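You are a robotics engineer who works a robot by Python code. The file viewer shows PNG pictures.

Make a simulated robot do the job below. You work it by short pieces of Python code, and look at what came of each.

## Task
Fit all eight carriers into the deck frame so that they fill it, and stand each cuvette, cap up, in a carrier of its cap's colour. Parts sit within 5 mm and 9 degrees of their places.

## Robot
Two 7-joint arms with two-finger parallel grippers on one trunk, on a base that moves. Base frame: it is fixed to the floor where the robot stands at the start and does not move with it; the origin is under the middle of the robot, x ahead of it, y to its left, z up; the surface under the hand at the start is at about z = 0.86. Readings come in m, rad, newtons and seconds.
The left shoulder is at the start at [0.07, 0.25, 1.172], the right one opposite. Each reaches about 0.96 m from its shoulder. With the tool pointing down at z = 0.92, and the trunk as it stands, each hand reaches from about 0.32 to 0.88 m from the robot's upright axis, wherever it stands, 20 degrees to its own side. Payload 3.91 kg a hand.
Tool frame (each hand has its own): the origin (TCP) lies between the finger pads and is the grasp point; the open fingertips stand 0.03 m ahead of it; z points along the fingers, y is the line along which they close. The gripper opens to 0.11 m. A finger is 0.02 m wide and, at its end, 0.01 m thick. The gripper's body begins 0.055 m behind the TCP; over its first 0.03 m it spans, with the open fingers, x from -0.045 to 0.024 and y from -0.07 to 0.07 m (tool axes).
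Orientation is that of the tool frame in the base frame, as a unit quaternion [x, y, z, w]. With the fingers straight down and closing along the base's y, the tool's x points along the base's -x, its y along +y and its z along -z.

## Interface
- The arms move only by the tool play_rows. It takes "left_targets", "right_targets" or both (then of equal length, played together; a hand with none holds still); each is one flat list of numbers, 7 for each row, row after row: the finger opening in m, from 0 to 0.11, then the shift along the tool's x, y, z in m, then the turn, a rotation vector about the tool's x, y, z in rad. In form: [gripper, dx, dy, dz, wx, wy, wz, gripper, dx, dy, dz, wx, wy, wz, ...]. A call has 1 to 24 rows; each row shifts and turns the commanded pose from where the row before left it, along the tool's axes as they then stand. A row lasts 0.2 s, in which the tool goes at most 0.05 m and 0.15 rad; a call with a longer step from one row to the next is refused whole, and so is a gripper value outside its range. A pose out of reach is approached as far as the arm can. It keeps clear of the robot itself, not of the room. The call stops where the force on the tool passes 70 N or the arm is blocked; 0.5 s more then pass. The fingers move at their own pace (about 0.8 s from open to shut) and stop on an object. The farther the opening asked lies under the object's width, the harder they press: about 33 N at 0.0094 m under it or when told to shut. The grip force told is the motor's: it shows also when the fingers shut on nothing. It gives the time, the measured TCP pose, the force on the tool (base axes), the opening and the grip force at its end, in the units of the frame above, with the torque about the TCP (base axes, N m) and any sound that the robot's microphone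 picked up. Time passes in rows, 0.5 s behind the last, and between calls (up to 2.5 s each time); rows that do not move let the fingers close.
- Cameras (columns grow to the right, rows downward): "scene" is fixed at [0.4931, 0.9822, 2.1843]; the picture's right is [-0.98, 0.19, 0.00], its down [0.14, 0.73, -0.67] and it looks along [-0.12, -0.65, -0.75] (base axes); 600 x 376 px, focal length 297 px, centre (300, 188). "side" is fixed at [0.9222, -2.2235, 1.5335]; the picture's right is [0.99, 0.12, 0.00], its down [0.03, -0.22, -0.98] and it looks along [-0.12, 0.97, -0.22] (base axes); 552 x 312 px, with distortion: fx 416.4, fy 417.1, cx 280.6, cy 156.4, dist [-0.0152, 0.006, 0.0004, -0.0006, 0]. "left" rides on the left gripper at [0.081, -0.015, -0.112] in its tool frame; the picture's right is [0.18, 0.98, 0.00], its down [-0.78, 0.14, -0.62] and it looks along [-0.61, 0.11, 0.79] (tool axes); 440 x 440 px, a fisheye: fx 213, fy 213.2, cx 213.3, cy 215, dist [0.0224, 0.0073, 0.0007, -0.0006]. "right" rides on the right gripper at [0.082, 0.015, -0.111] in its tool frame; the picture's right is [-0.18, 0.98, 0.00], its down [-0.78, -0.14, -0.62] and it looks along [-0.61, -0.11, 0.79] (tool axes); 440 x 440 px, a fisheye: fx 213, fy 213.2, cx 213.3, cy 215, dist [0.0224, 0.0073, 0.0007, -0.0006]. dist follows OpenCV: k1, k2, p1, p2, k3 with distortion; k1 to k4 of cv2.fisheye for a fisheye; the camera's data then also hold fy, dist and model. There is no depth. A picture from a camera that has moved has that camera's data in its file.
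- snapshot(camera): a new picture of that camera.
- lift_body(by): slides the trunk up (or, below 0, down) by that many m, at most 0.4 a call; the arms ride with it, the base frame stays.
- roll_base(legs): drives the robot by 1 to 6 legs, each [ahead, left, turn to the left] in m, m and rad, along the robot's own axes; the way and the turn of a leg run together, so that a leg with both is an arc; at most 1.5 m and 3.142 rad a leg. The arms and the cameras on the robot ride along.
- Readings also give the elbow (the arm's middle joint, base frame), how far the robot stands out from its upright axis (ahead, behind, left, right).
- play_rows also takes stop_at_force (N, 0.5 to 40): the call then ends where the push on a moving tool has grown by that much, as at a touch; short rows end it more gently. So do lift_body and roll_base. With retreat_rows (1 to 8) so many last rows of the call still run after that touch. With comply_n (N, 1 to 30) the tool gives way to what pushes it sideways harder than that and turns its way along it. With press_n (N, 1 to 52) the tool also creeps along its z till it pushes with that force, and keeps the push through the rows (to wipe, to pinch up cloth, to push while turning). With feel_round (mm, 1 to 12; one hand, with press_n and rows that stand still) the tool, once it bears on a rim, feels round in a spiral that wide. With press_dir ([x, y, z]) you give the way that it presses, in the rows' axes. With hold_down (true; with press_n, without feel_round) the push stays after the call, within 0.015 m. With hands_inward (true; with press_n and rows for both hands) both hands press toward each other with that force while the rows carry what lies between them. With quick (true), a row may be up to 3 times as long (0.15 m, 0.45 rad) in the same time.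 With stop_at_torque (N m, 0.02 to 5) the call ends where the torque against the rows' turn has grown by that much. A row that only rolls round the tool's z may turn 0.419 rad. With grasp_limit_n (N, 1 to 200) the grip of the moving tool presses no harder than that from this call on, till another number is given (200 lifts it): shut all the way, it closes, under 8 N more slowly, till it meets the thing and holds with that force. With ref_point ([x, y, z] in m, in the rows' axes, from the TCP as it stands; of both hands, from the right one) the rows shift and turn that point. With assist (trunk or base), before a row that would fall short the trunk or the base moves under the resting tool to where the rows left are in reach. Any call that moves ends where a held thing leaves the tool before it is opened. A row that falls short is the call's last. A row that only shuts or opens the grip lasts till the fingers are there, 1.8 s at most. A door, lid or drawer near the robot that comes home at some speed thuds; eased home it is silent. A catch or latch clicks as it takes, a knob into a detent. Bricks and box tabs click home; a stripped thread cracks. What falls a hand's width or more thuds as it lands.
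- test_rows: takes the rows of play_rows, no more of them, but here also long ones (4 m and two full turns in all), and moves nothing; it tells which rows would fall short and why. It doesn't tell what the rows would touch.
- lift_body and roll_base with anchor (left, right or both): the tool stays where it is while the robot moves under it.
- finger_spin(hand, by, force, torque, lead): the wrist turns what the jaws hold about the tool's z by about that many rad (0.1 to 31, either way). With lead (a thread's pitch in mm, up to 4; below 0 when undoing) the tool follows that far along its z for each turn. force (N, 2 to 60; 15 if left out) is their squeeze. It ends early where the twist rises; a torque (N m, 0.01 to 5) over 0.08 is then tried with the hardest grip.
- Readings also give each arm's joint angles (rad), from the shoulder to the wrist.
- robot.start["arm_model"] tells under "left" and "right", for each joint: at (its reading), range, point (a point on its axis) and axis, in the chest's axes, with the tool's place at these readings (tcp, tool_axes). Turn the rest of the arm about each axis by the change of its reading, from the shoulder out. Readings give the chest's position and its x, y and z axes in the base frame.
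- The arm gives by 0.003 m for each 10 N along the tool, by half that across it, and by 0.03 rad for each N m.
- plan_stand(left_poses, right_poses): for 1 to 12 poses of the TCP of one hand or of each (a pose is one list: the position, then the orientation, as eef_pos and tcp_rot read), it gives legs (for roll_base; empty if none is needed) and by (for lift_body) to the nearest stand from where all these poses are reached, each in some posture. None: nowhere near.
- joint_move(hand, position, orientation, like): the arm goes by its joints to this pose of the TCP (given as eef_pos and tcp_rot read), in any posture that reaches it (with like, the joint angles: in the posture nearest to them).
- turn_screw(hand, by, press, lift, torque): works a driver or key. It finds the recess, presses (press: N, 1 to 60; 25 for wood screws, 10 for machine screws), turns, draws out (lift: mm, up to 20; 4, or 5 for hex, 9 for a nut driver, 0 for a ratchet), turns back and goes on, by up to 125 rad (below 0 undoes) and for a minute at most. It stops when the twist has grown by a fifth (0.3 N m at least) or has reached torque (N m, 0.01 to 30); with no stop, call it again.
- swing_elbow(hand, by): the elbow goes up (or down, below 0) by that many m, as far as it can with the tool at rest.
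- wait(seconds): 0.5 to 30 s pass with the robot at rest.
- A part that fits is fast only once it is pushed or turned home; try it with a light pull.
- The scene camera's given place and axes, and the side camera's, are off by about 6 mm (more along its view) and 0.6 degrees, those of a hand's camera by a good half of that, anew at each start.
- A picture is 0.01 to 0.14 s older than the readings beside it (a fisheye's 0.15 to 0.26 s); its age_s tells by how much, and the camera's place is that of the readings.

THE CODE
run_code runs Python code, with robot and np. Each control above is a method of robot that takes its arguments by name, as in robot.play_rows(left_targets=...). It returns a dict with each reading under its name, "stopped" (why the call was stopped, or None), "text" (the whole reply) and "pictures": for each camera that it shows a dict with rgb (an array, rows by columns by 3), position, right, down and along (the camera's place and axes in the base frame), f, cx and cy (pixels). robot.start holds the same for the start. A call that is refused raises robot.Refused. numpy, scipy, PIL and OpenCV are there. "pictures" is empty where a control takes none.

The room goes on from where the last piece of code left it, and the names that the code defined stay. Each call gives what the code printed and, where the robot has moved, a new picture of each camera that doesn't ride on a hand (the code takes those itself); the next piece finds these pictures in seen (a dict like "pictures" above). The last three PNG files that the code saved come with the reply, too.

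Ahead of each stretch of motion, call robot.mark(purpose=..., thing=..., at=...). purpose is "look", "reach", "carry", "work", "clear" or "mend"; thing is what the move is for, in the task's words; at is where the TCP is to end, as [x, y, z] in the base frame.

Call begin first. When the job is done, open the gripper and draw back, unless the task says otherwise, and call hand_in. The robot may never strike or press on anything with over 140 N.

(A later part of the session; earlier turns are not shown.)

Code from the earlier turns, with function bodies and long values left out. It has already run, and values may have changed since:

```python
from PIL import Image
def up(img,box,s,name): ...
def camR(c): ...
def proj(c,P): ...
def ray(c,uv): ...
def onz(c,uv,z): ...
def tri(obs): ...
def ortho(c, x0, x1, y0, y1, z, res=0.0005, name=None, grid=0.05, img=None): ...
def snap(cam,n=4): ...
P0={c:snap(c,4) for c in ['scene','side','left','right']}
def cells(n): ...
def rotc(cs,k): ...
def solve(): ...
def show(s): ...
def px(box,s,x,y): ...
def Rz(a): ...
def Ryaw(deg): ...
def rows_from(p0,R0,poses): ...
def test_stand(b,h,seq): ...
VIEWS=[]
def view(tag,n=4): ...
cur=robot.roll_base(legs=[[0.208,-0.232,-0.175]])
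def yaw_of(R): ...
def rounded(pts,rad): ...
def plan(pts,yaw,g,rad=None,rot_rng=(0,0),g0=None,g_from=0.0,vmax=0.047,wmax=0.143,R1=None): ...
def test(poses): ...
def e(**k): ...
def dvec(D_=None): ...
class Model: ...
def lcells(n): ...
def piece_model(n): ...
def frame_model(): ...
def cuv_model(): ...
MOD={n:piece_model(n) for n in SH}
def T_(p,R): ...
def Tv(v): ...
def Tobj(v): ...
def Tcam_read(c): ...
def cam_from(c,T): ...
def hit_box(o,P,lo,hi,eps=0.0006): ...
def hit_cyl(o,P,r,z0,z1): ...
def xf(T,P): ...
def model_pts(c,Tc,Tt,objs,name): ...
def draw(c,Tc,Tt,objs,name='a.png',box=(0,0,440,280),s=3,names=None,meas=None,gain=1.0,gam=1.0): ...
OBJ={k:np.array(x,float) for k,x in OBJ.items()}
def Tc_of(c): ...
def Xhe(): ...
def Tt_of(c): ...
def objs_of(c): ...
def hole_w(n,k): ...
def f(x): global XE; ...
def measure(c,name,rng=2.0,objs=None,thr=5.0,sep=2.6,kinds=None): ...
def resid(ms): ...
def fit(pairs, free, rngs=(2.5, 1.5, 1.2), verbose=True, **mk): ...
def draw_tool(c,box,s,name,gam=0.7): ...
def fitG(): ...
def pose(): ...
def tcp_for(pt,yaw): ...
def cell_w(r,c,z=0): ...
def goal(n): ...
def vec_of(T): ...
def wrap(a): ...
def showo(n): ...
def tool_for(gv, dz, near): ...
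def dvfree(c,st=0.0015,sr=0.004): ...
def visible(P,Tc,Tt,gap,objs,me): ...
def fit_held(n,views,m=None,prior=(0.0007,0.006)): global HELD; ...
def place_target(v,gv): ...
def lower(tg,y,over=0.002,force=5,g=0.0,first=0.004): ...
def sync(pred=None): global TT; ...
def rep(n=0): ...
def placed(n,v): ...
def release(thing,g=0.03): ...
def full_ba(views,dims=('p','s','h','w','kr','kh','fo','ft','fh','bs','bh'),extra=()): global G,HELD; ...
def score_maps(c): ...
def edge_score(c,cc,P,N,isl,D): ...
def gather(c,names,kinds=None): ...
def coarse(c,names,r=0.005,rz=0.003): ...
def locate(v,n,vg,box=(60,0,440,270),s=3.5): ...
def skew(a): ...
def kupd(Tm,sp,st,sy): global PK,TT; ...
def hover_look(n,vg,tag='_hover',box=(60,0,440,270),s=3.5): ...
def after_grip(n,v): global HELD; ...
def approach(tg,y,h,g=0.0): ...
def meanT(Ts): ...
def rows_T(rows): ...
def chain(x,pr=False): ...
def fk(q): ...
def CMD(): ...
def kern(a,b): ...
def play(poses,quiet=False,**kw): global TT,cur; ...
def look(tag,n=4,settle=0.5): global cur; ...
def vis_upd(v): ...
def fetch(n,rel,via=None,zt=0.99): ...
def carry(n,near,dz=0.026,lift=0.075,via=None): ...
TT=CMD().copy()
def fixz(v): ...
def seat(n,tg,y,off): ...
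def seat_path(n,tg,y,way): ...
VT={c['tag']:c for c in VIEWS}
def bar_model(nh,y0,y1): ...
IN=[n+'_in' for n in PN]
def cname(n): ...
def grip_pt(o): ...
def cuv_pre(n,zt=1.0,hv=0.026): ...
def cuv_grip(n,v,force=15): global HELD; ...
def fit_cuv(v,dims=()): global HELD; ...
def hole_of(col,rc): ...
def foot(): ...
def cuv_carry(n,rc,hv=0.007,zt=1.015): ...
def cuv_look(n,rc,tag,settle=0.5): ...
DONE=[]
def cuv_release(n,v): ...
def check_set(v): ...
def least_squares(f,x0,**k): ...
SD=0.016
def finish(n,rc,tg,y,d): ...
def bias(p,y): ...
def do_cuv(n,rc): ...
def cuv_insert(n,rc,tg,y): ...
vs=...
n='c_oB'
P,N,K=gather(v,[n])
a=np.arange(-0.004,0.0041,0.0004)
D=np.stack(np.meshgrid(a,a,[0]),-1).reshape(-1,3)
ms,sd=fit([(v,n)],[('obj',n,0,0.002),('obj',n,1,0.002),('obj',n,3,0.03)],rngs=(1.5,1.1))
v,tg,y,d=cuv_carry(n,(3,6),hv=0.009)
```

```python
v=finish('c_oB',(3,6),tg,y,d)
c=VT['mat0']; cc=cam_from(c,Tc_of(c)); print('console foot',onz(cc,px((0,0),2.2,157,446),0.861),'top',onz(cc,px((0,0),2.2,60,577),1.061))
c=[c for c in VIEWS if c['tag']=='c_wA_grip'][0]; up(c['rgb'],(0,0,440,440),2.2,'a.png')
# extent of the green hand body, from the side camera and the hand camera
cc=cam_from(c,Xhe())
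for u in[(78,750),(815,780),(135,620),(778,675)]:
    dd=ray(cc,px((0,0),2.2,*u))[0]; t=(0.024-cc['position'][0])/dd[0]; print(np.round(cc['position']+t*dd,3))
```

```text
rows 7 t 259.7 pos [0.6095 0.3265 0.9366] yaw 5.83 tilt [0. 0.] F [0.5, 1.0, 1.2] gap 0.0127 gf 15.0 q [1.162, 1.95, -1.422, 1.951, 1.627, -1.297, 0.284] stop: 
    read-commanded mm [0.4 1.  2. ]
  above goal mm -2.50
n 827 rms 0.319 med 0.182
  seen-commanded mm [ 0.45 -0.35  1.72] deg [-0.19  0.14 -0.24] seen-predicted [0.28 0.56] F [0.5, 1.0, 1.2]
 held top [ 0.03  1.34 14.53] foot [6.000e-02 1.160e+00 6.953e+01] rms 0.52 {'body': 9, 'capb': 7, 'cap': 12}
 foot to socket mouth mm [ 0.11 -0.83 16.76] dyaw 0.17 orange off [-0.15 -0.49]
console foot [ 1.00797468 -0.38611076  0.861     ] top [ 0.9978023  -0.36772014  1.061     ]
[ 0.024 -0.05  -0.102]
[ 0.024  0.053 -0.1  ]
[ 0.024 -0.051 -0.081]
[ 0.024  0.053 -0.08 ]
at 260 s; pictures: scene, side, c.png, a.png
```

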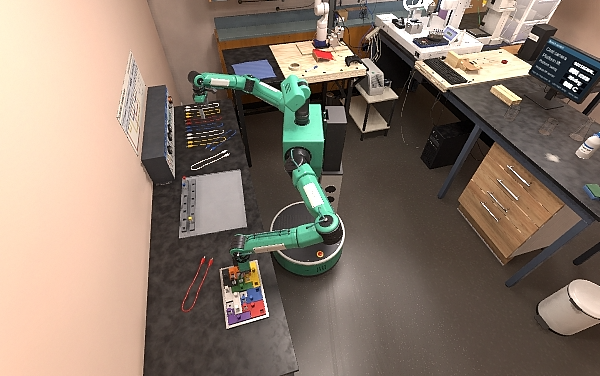

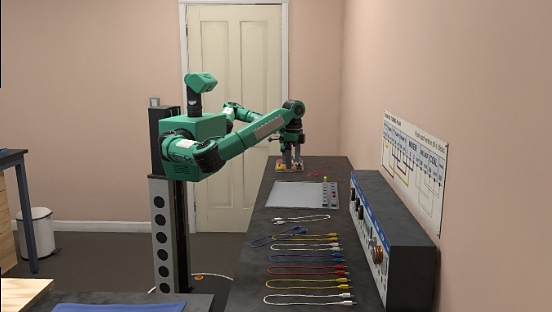

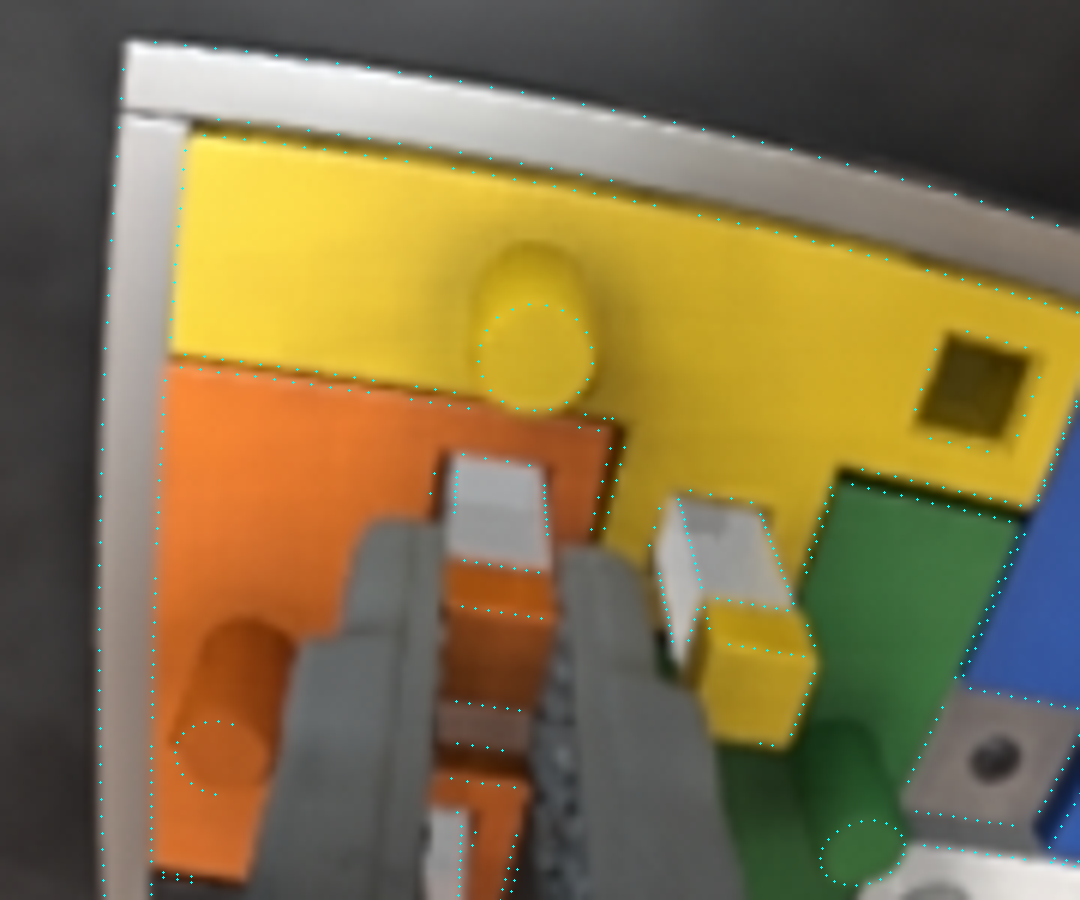

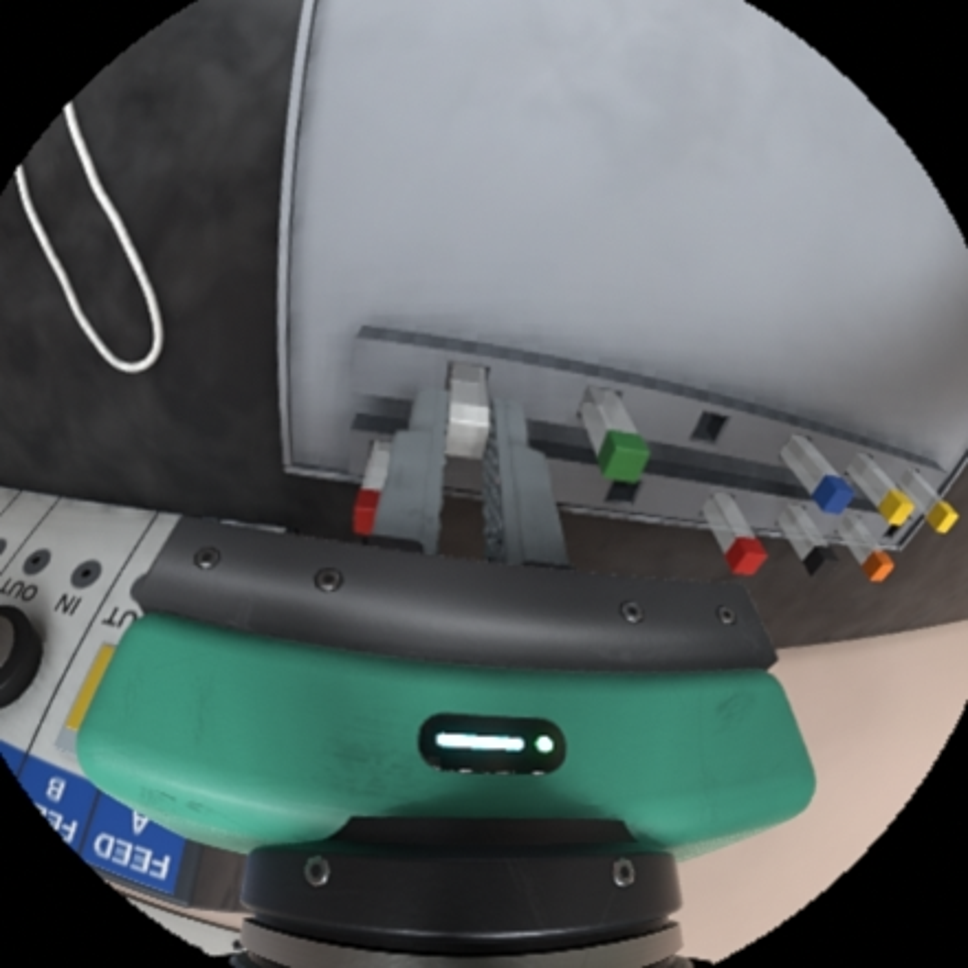

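```python
v=do_cuv('c_rA',(4,0))
v=do_cuv('c_bB',(4,3))
```

```text
===== c_rA (4, 0)
rows 19 t 265.0 pos [ 0.9297 -0.3256  0.9617] yaw 1.66 tilt [0. 0.] F [-0.5, 0.2, 0.4] gap 0.0296 gf 0.1 q [1.422, 0.199, -1.311, 1.014, 1.319, -1.681, 0.991] stop: 
    read-commanded mm [-0.5  0.7  2.6]
n 646 rms 0.352 med 0.103
  seen-commanded mm [ 0.86 -0.86  1.16] deg [ 0.08  0.15 -0.18] seen-predicted [-0.26 -1.41] F [0.6, 0.9, 0.3]
n 59 rms 0.317 med 0.190
target refit mm [-0.03  0.03]
to go mm [  0.03   1.62 -27.16] dyaw 0.18
rows 4 t 268.1 pos [ 0.9297 -0.3239  0.9357] yaw 1.84 tilt [0. 0.] F [-0.3, -0.4, -0.1] gap 0.013 gf 15.9 q [1.384, 0.199, -1.318, 1.007, 1.293, -1.649, 0.983] stop: 
    read-commanded mm [-0.2  0.9 -0.5]
n 545 rms 0.357 med 0.103
  seen-commanded mm [ 0.83 -0.15 -1.  ] deg [ 0.2   0.03 -0.42] seen-predicted [-0.09  0.26] F [-0.3, -0.4, -0.1]
in tool, had it not moved [ 0.34  0.42 12.  ]
 held top [ 0.61  1.   12.08] foot [ 0.56  0.85 67.08] rms 0.33 {'body': 19, 'capb': 7, 'cap': 13}
rows 24 t 274.0 pos [0.5591 0.5131 0.9607] yaw 5.40 tilt [0. 0.] F [0.0, -0.2, -0.4] gap 0.0129 gf 15.8 q [1.232, 2.019, -1.487, 1.499, 1.731, -1.354, -0.257] stop: 
    read-commanded mm [ 2.2  1.2 -0.3]
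n 802 rms 0.334 med 0.189
  seen-commanded mm [ 0.6  -0.36 -2.93] deg [ 0.14 -0.12 -0.11] seen-predicted [ 0.36 -0.44] F [0.0, -0.1, -1.1]
 held top [ 0.87  1.12 12.19] foot [ 0.74  1.04 67.19] rms 0.30 {'body': 17, 'foot': 6, 'capb': 7, 'cap': 13}
 foot to socket mouth mm [-0.39  0.1  -4.96] dyaw 0.08 red off [-0.66 -1.26]
    c_bA_set top z 0.9241 +- 0.0006 shift [-0.1 -0.4  0.4] tilt [-0.1 -0.3]
    c_g_set top z 0.9247 +- 0.0005 shift [ 0.2  0.1 -0.4] tilt [ 0.  -0.1]
    c_yA_set top z 0.9245 +- 0.0005 shift [ 0.3  0.4 -0.3] tilt [ 0.  -0.2]
    c_oB_set top z 0.9245 +- 0.0005 shift [-1.3 -0.9  0.6] tilt [-0.4  0. ]
rows 6 t 276.6 pos [0.5587 0.5132 0.9385] yaw 5.48 tilt [0. 0.] F [0.5, 0.7, 1.7] gap 0.0129 gf 16.2 q [1.229, 2.005, -1.536, 1.491, 1.737, -1.304, -0.26] stop: stopped in row 6 (left hand): the force on the tool changed by as much
    read-commanded mm [2.4 1.5 4.9]
  above goal mm 1.70
n 643 rms 0.304 med 0.189
  seen-commanded mm [ 1.13  0.06 -0.73] deg [ 0.17 -0.06 -0.12] seen-predicted [0.64 0.27] F [0.5, 0.7, 1.7]
 held top [ 1.07  1.04 12.29] foot [ 0.97  0.89 67.29] rms 0.46 {'body': 16, 'capb': 7, 'cap': 9}
 foot to socket mouth mm [-0.28 -0.25 15.13] dyaw -0.03 red off [-0.71 -1.24]
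===== c_bB (4, 3)
rows 22 t 283.1 pos [ 0.9279 -0.2688  0.9617] yaw 1.66 tilt [0. 0.] F [-1.0, 0.1, -0.3] gap 0.0296 gf 0.1 q [1.396, 0.328, -1.281, 1.141, 1.318, -1.707, 0.981] stop: 
    read-commanded mm [-0.7 -1.1  1.9]
n 624 rms 0.398 med 0.112
  seen-commanded mm [ 1.34 -1.9   1.58] deg [ 0.13  0.13 -0.21] seen-predicted [ 0.18 -1.92] F [-0.9, -1.1, 0.1]
n 54 rms 0.282 med 0.157
target refit mm [-0.03  0.03]
to go mm [ -0.27   1.89 -27.58] dyaw 0.22
rows 4 t 286.3 pos [ 0.9276 -0.2669  0.9357] yaw 1.88 tilt [0. 0.] F [0.2, -0.2, 0.5] gap 0.0129 gf 16.0 q [1.358, 0.335, -1.288, 1.147, 1.292, -1.676, 0.977] stop: 
    read-commanded mm [-1.4  1.   1.1]
n 549 rms 0.364 med 0.126
  seen-commanded mm [ 1.07 -1.02  0.07] deg [ 0.29  0.15 -0.45] seen-predicted [-0.17 -0.03] F [0.2, -0.2, 0.5]
in tool, had it not moved [ 0.06  0.24 13.07]
 held top [-0.35  0.83 12.93] foot [-0.44  0.57 67.93] rms 0.53 {'body': 20, 'capb': 6, 'cap': 12}
rows 21 t 291.5 pos [0.5673 0.4184 0.9615] yaw 5.54 tilt [0. 0.] F [0.2, 0.5, -0.1] gap 0.0129 gf 15.9 q [1.208, 2.066, -1.45, 1.792, 1.695, -1.335, -0.003] stop: 
    read-commanded mm [1.  1.6 0.6]
n 724 rms 0.299 med 0.111
  seen-commanded mm [-0.21 -0.05 -1.05] deg [-0.03 -0.17 -0.21] seen-predicted [-1.1   0.95] F [-0.4, -0.1, -1.0]
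 held top [-0.39  1.12 12.91] foot [-0.5   0.87 67.91] rms 0.27 {'body': 18, 'foot': 6, 'capb': 7, 'cap': 11}
 foot to socket mouth mm [ 0.78 -1.25 -6.97] dyaw 0.19 blue off [-0.05 -1.49]
    c_g_set top z 0.9244 +- 0.0006 shift [ 0.   0.1 -0.3] tilt [-0.1 -0.2]
    c_yA_set top z 0.9247 +- 0.0007 shift [-0.1 -0.1  0.2] tilt [ 0.1 -0.3]
    c_oB_set top z 0.9244 +- 0.0006 shift [-0.  -0.1 -0.1] tilt [-0.1 -0.3]
    c_rA_set top z 0.9253 +- 0.0006 shift [ 0.2 -0.3 -0.2] tilt [ 0.2 -0.3]
rows 6 t 294.0 pos [0.568  0.4171 0.9388] yaw 5.74 tilt [0. 0.] F [0.9, -0.5, 1.4] gap 0.0129 gf 15.9 q [1.196, 2.051, -1.499, 1.791, 1.684, -1.274, 0.003] stop: stopped in row 6 (left hand): the force on the tool changed by as much
    read-commanded mm [1.  1.8 4.5]
  above goal mm 1.28
n 623 rms 0.292 med 0.116
  seen-commanded mm [-0.17 -0.22 -1.34] deg [-0.15 -0.15 -0.49] seen-predicted [-0.43  0.2 ] F [0.9, -0.5, 1.4]
 held top [-0.38  1.13 12.91] foot [-0.51  0.88 67.91] rms 0.38 {'body': 15, 'capb': 7, 'cap': 11}
 foot to socket mouth mm [-0.19  0.23 16.07] dyaw 0.26 blue off [-0.21 -1.56]
at 295 s; pictures: scene, side, b.png, a.png, c.png
```

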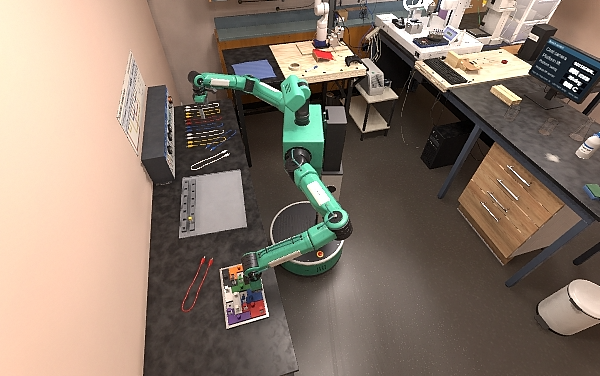

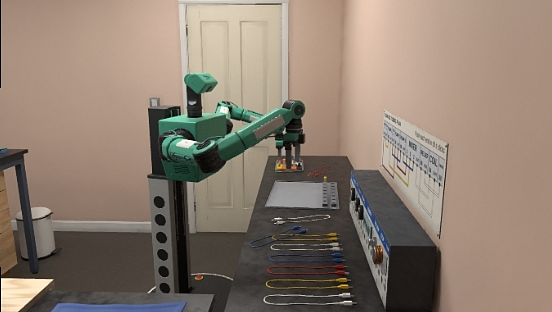

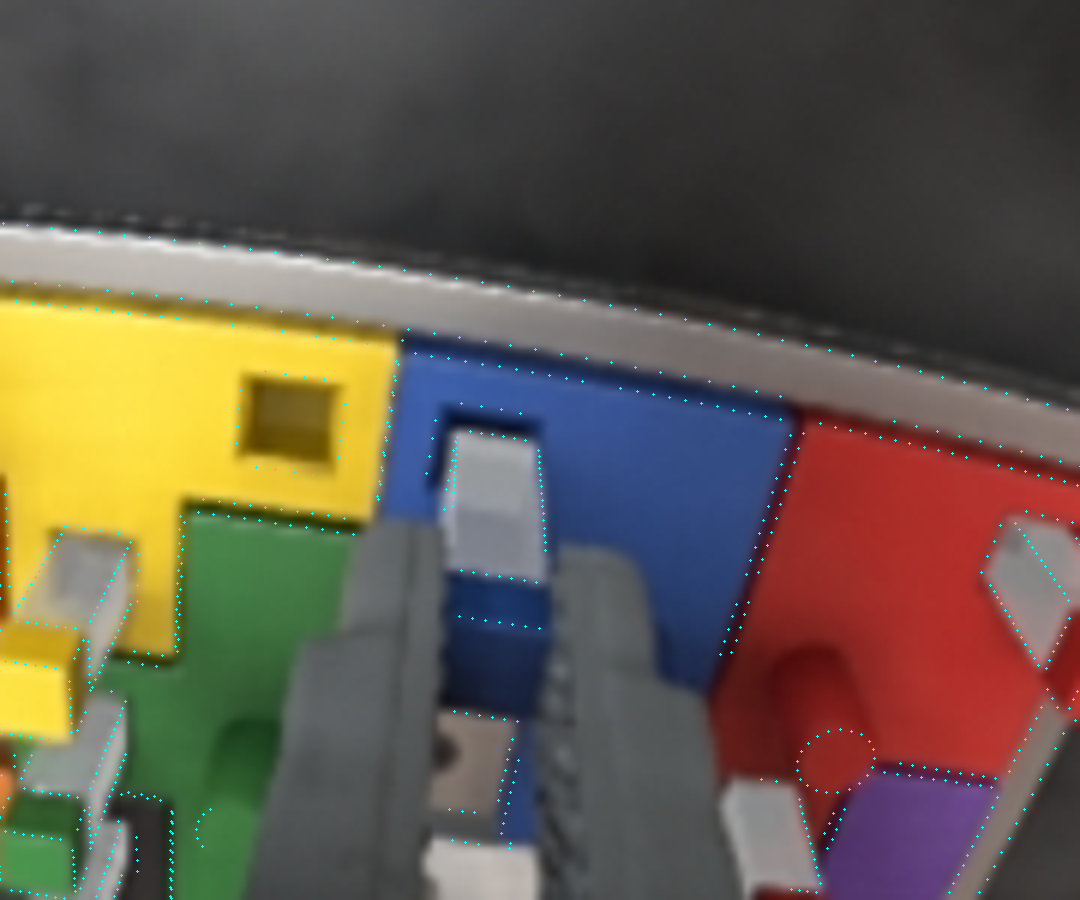

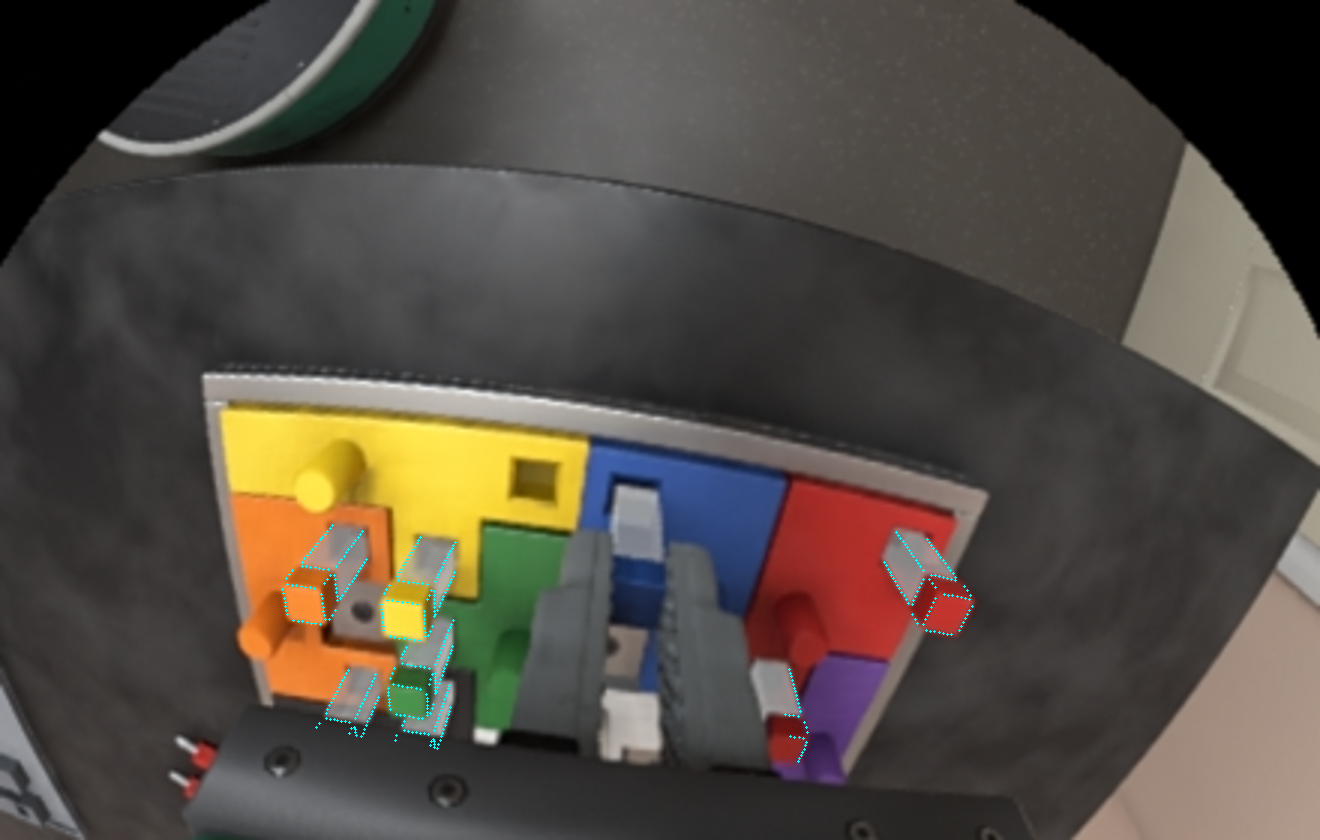

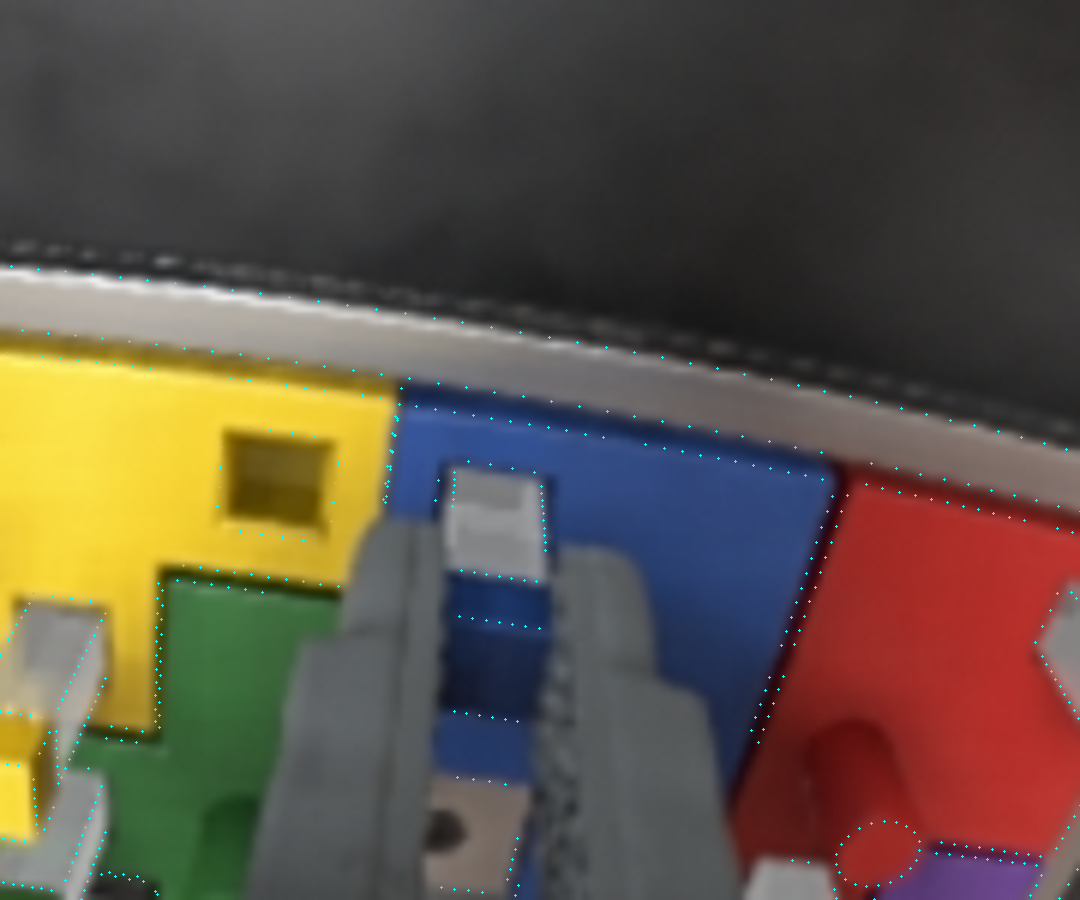

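```python
v=do_cuv('c_yB',(4,4))
p,R=pose(); end=np.array([0.63,0.375,1.09])
ps=plan([[p[0],p[1],1.02],end],yaw_of(R),0.11,rad=[(0.035,0.04)],g0=0.021,g_from=0.075)
print(test(ps))
robot.mark(purpose='clear',thing='deck frame with carriers and cuvettes',at=list(map(float,end)))
play(ps)
v=look('final',n=6)
coarse(v,['frame']+IN); fit([(v,k) for k in ['frame']+IN],dvfree(v,0.002,0.004)+[('obj',k,i,0.0005 if i<3 else 0.005) for k in IN for i in(0,1,2,3)],rngs=(2,1.3))
for kk in IN:
    gv=goal(kk[:-3]); print('  ',kk,'off mm',np.round((OBJ[kk]-gv)[:3]*1000,1),'deg %.2f'%wrap(np.degrees(OBJ[kk][3]-gv[3])))
check_set(v); print(len(DONE),cur['left_finger_gap'])
up(v['rgb'],(90,50,380,240),4.5,'a.png')
s2=snap('scene',4); im=Image.new('RGB',(1300,1250))
im.paste(Image.fromarray(P0['scene']['rgb']).crop((160,90,290,340)).resize((650,1250),Image.BICUBIC),(0,0)); im.paste(Image.fromarray(s2['rgb']).crop((160,90,290,340)).resize((650,1250),Image.BICUBIC),(650,0)); im.save('b.png')
up(snap('side',4)['rgb'],(255,130,365,215),10,'c.png')
```

```text
===== c_yB (4, 4)
rows 15 t 298.7 pos [ 0.8797 -0.016   0.9617] yaw 1.66 tilt [0. 0.] F [-0.9, -0.5, 0.0] gap 0.0296 gf 0.1 q [1.262, 0.902, -1.166, 1.571, 1.372, -1.723, 0.819] stop: 
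    read-commanded mm [-1.1 -1.   3.4]
n 565 rms 0.311 med 0.107
  seen-commanded mm [ 0.77 -0.96  3.42] deg [ 0.05 -0.03 -0.53] seen-predicted [0.5  0.38] F [0.0, -0.6, 0.1]
n 66 rms 0.269 med 0.170
target refit mm [-0.04 -0.07]
to go mm [ -0.68  -0.8  -29.43] dyaw 0.53
rows 4 t 301.8 pos [ 0.879  -0.0168  0.9357] yaw 2.19 tilt [0. 0.] F [-0.6, -0.6, -1.0] gap 0.0128 gf 15.8 q [1.213, 0.902, -1.171, 1.567, 1.346, -1.674, 0.819] stop: 
    read-commanded mm [-1.2  1.3 -0.1]
n 413 rms 0.417 med 0.107
  seen-commanded mm [-0.1  -0.25  0.15] deg [ 0.19  0.04 -0.47] seen-predicted [-0.7   0.83] F [-0.6, -0.6, -1.0]
in tool, had it not moved [-0.58  0.39 13.15]
 held top [-0.36  1.06 13.17] foot [-0.31  0.95 68.17] rms 0.50 {'body': 18, 'capb': 7, 'cap': 12}
rows 15 t 305.9 pos [0.5708 0.3862 0.9618] yaw 5.78 tilt [0. 0.] F [0.0, 0.1, 0.2] gap 0.0128 gf 16.4 q [1.182, 2.063, -1.428, 1.876, 1.686, -1.325, 0.091] stop: 
    read-commanded mm [ 1.8  1.  -0.9]
n 684 rms 0.318 med 0.179
  seen-commanded mm [ 1.29  0.03 -3.04] deg [-0.19  0.04 -0.33] seen-predicted [1.32 0.14] F [-0.1, -0.4, -1.0]
 held top [-0.51  1.35 13.09] foot [-0.46  1.24 68.09] rms 0.38 {'body': 16, 'foot': 6, 'capb': 7, 'cap': 13}
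 foot to socket mouth mm [-1.51 -0.28 -5.04] dyaw 0.36 yellow off [-0.63 -0.45]
    c_rB_set top z 0.9246 +- 0.0006 shift [-0.2  0.3 -0.1] tilt [ 0.4 -0.6]
    c_oB_set top z 0.9245 +- 0.0007 shift [-0.2  0.4  0.2] tilt [ 0.1 -0.4]
    c_rA_set top z 0.9253 +- 0.0006 shift [-0.  0. -0.] tilt [ 0.3 -0.4]
    c_bB_set top z 0.9245 +- 0.0009 shift [-0.2 -0.3  0. ] tilt [-0.4 -0.3]
rows 6 t 308.1 pos [0.5693 0.3859 0.9352] yaw 6.14 tilt [0. 0.] F [2.4, 0.6, 2.3] gap 0.0128 gf 15.9 q [1.203, 2.054, -1.501, 1.874, 1.66, -1.267, 0.099] stop: 
    read-commanded mm [1.4 2.3 3.1]
  above goal mm -2.50
n 592 rms 0.303 med 0.116
  seen-commanded mm [1.34 0.51 2.13] deg [-0.2  -0.35 -0.15] seen-predicted [0.67 0.54] F [2.4, 0.6, 2.3]
 held top [-0.45  1.26 13.1 ] foot [-0.34  1.09 68.1 ] rms 0.55 {'body': 11, 'capb': 7, 'cap': 13}
 foot to socket mouth mm [-0.52 -0.42 16.38] dyaw -0.21 yellow off [-0.77 -0.57]
every row is in reach
rows 6 t 310.5 pos [0.63  0.375 1.09 ] yaw 6.14 tilt [0. 0.] F [0.4, 0.6, -0.3] gap 0.1098 gf 0.0 q [1.18, 1.93, -1.033, 1.751, 1.735, -1.705, 0.154] stop: 
    read-commanded mm [0.1 1.2 2. ]
n 1285 rms 0.386 med 0.192
   yellow_in off mm [-1.4 -0.8 -0.1] deg 0.07
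   blue_in off mm [-1.3 -2.1  0. ] deg 0.04
   white_in off mm [-0.2 -1.9  0.2] deg 0.04
   green_in off mm [ 0.8 -1.   0.2] deg 0.01
   red_in off mm [-1.4 -1.3  0.1] deg -0.25
   orange_in off mm [-1.1 -0.  -0.2] deg 0.36
   purple_in off mm [ 0.5 -0.6 -0.1] deg 0.54
   black_in off mm [-0.5 -0.3 -0.1] deg -0.08
    c_p_set top z 0.9248 +- 0.0009 shift [ 0.  -0.1 -0.1] tilt [ 0.3 -0.4]
    c_wB_set top z 0.9254 +- 0.0011 shift [0.  0.2 0.4] tilt [ 0.5 -0.5]
    c_wA_set top z 0.9244 +- 0.0010 shift [ 0.  -0.2  0.4] tilt [ 0.2 -0.3]
    c_k_set top z 0.9254 +- 0.0014 shift [-0.1  0.2  0.3] tilt [ 0.1 -0.3]
    c_oA_set top z 0.9233 +- 0.0012 shift [-0.5  0.2 -1.7] tilt [-0.1 -0.1]
    c_rB_set top z 0.9244 +- 0.0011 shift [ 0.1 -0.2 -0.1] tilt [ 0.5 -0.6]
    c_g_set top z 0.9251 +- 0.0014 shift [ 0.2 -0.2  0.7] tilt [-0.2 -0.2]
    c_yA_set top z 0.9250 +- 0.0017 shift [ 0.4 -0.7  0.2] tilt [ 0.2 -0.4]
    c_rA_set top z 0.9255 +- 0.0011 shift [0.7 0.1 0.2] tilt [ 0.5 -0.7]
13 0.1098
at 311 s; pictures: scene, side, a.png, b.png, c.png
```

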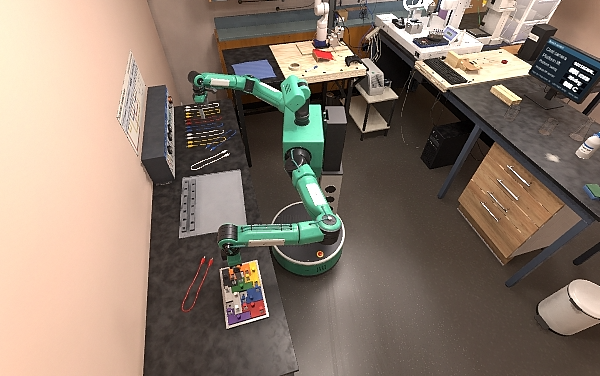

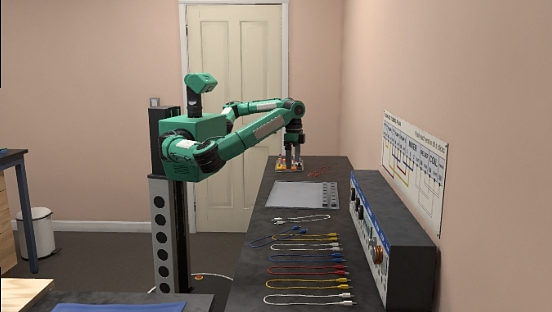

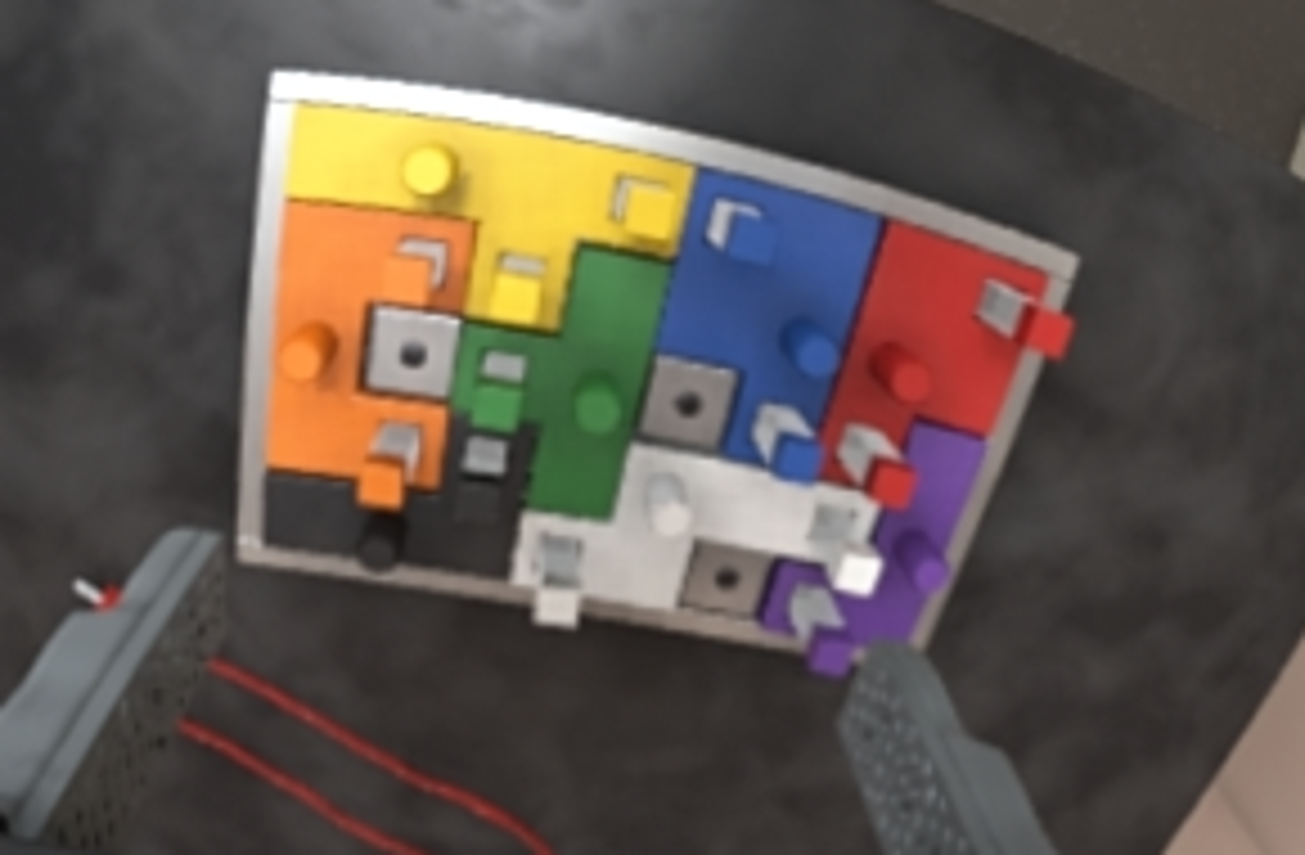

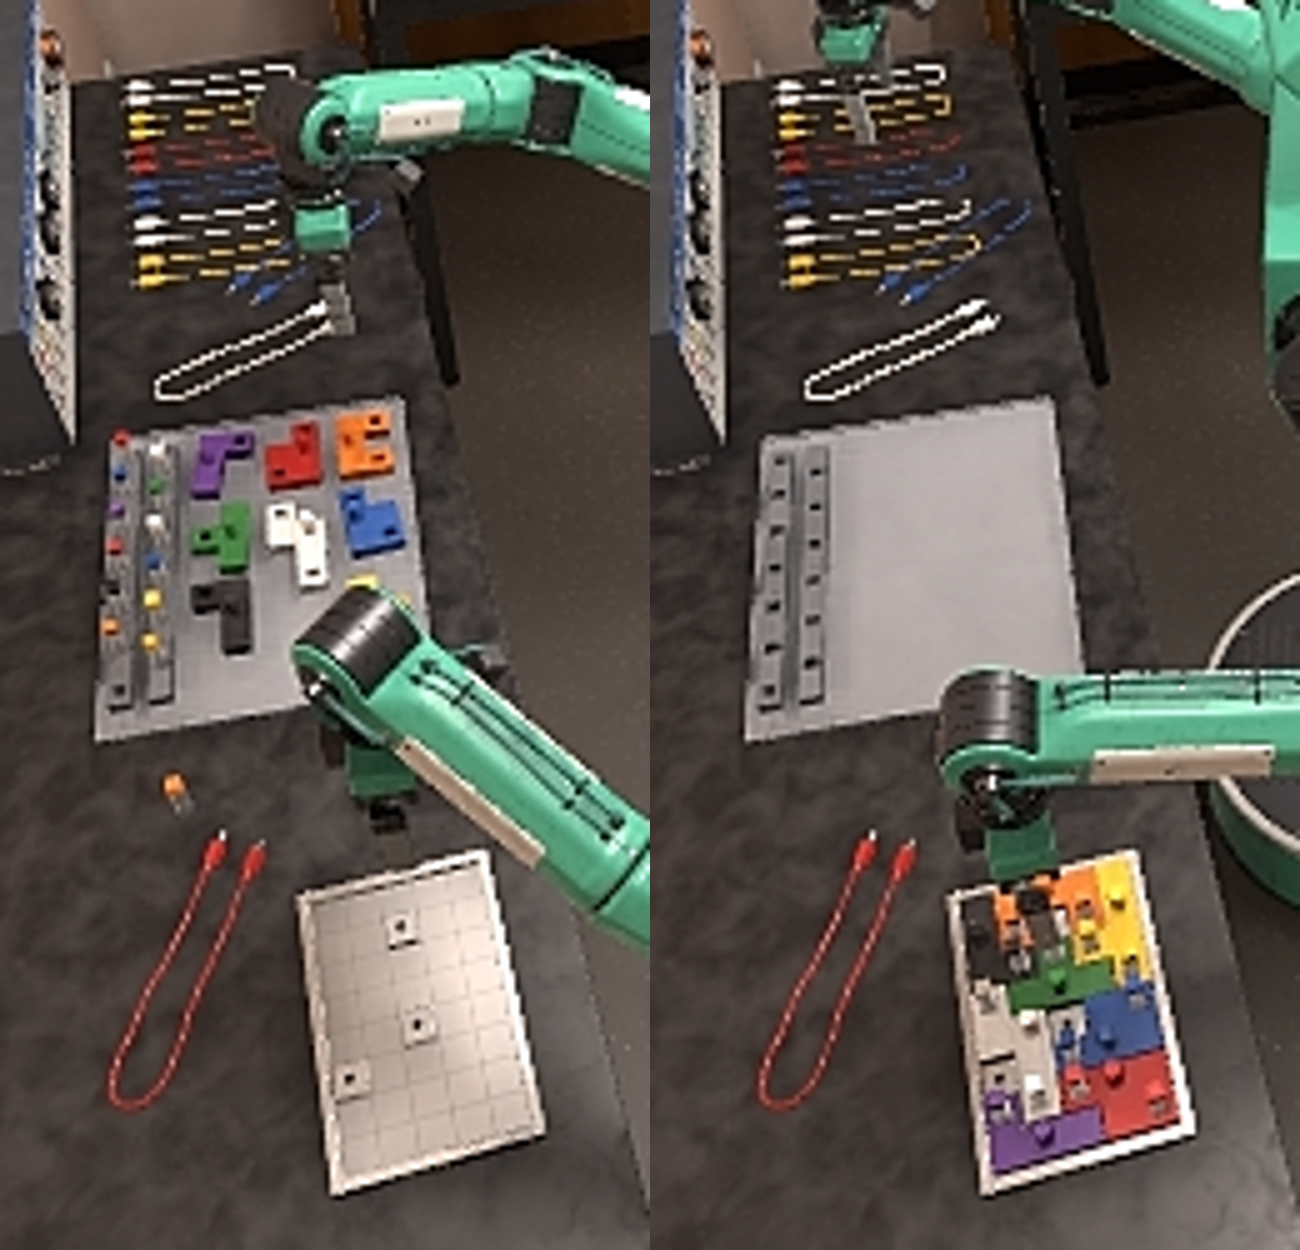

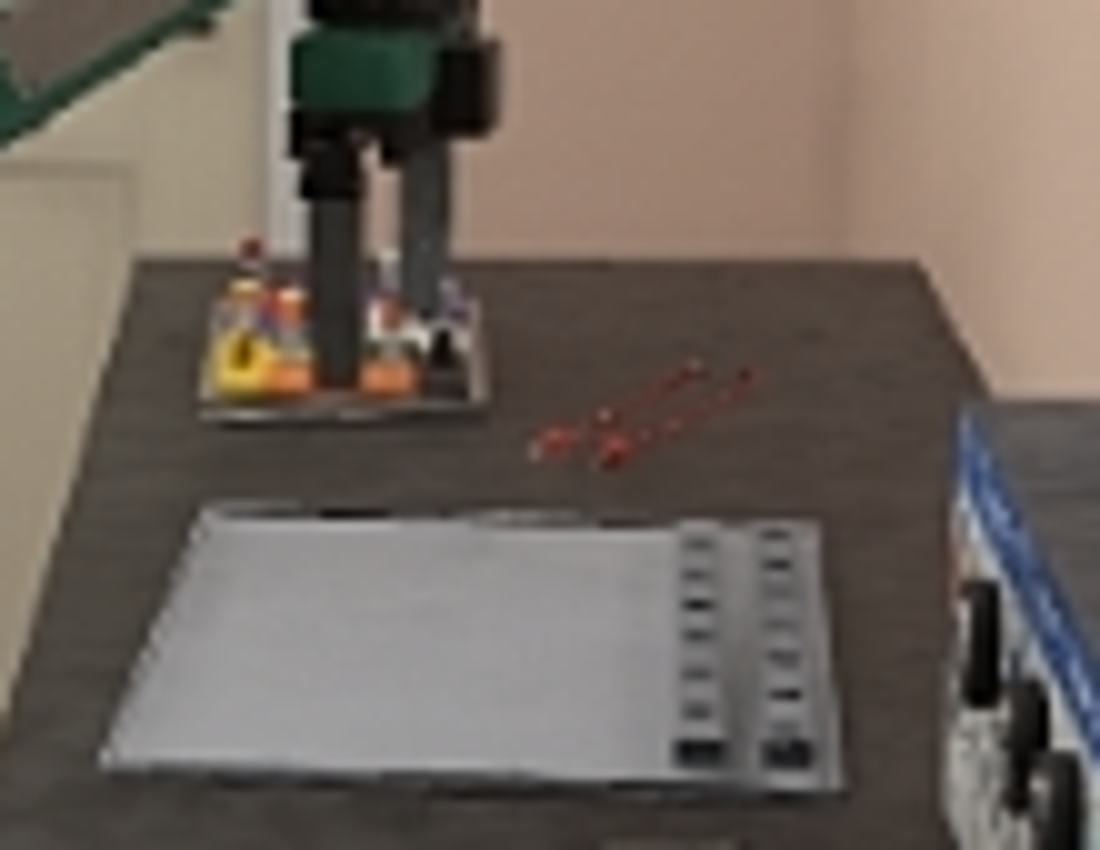

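Request:
hand_in()

```text
Handed in.
```

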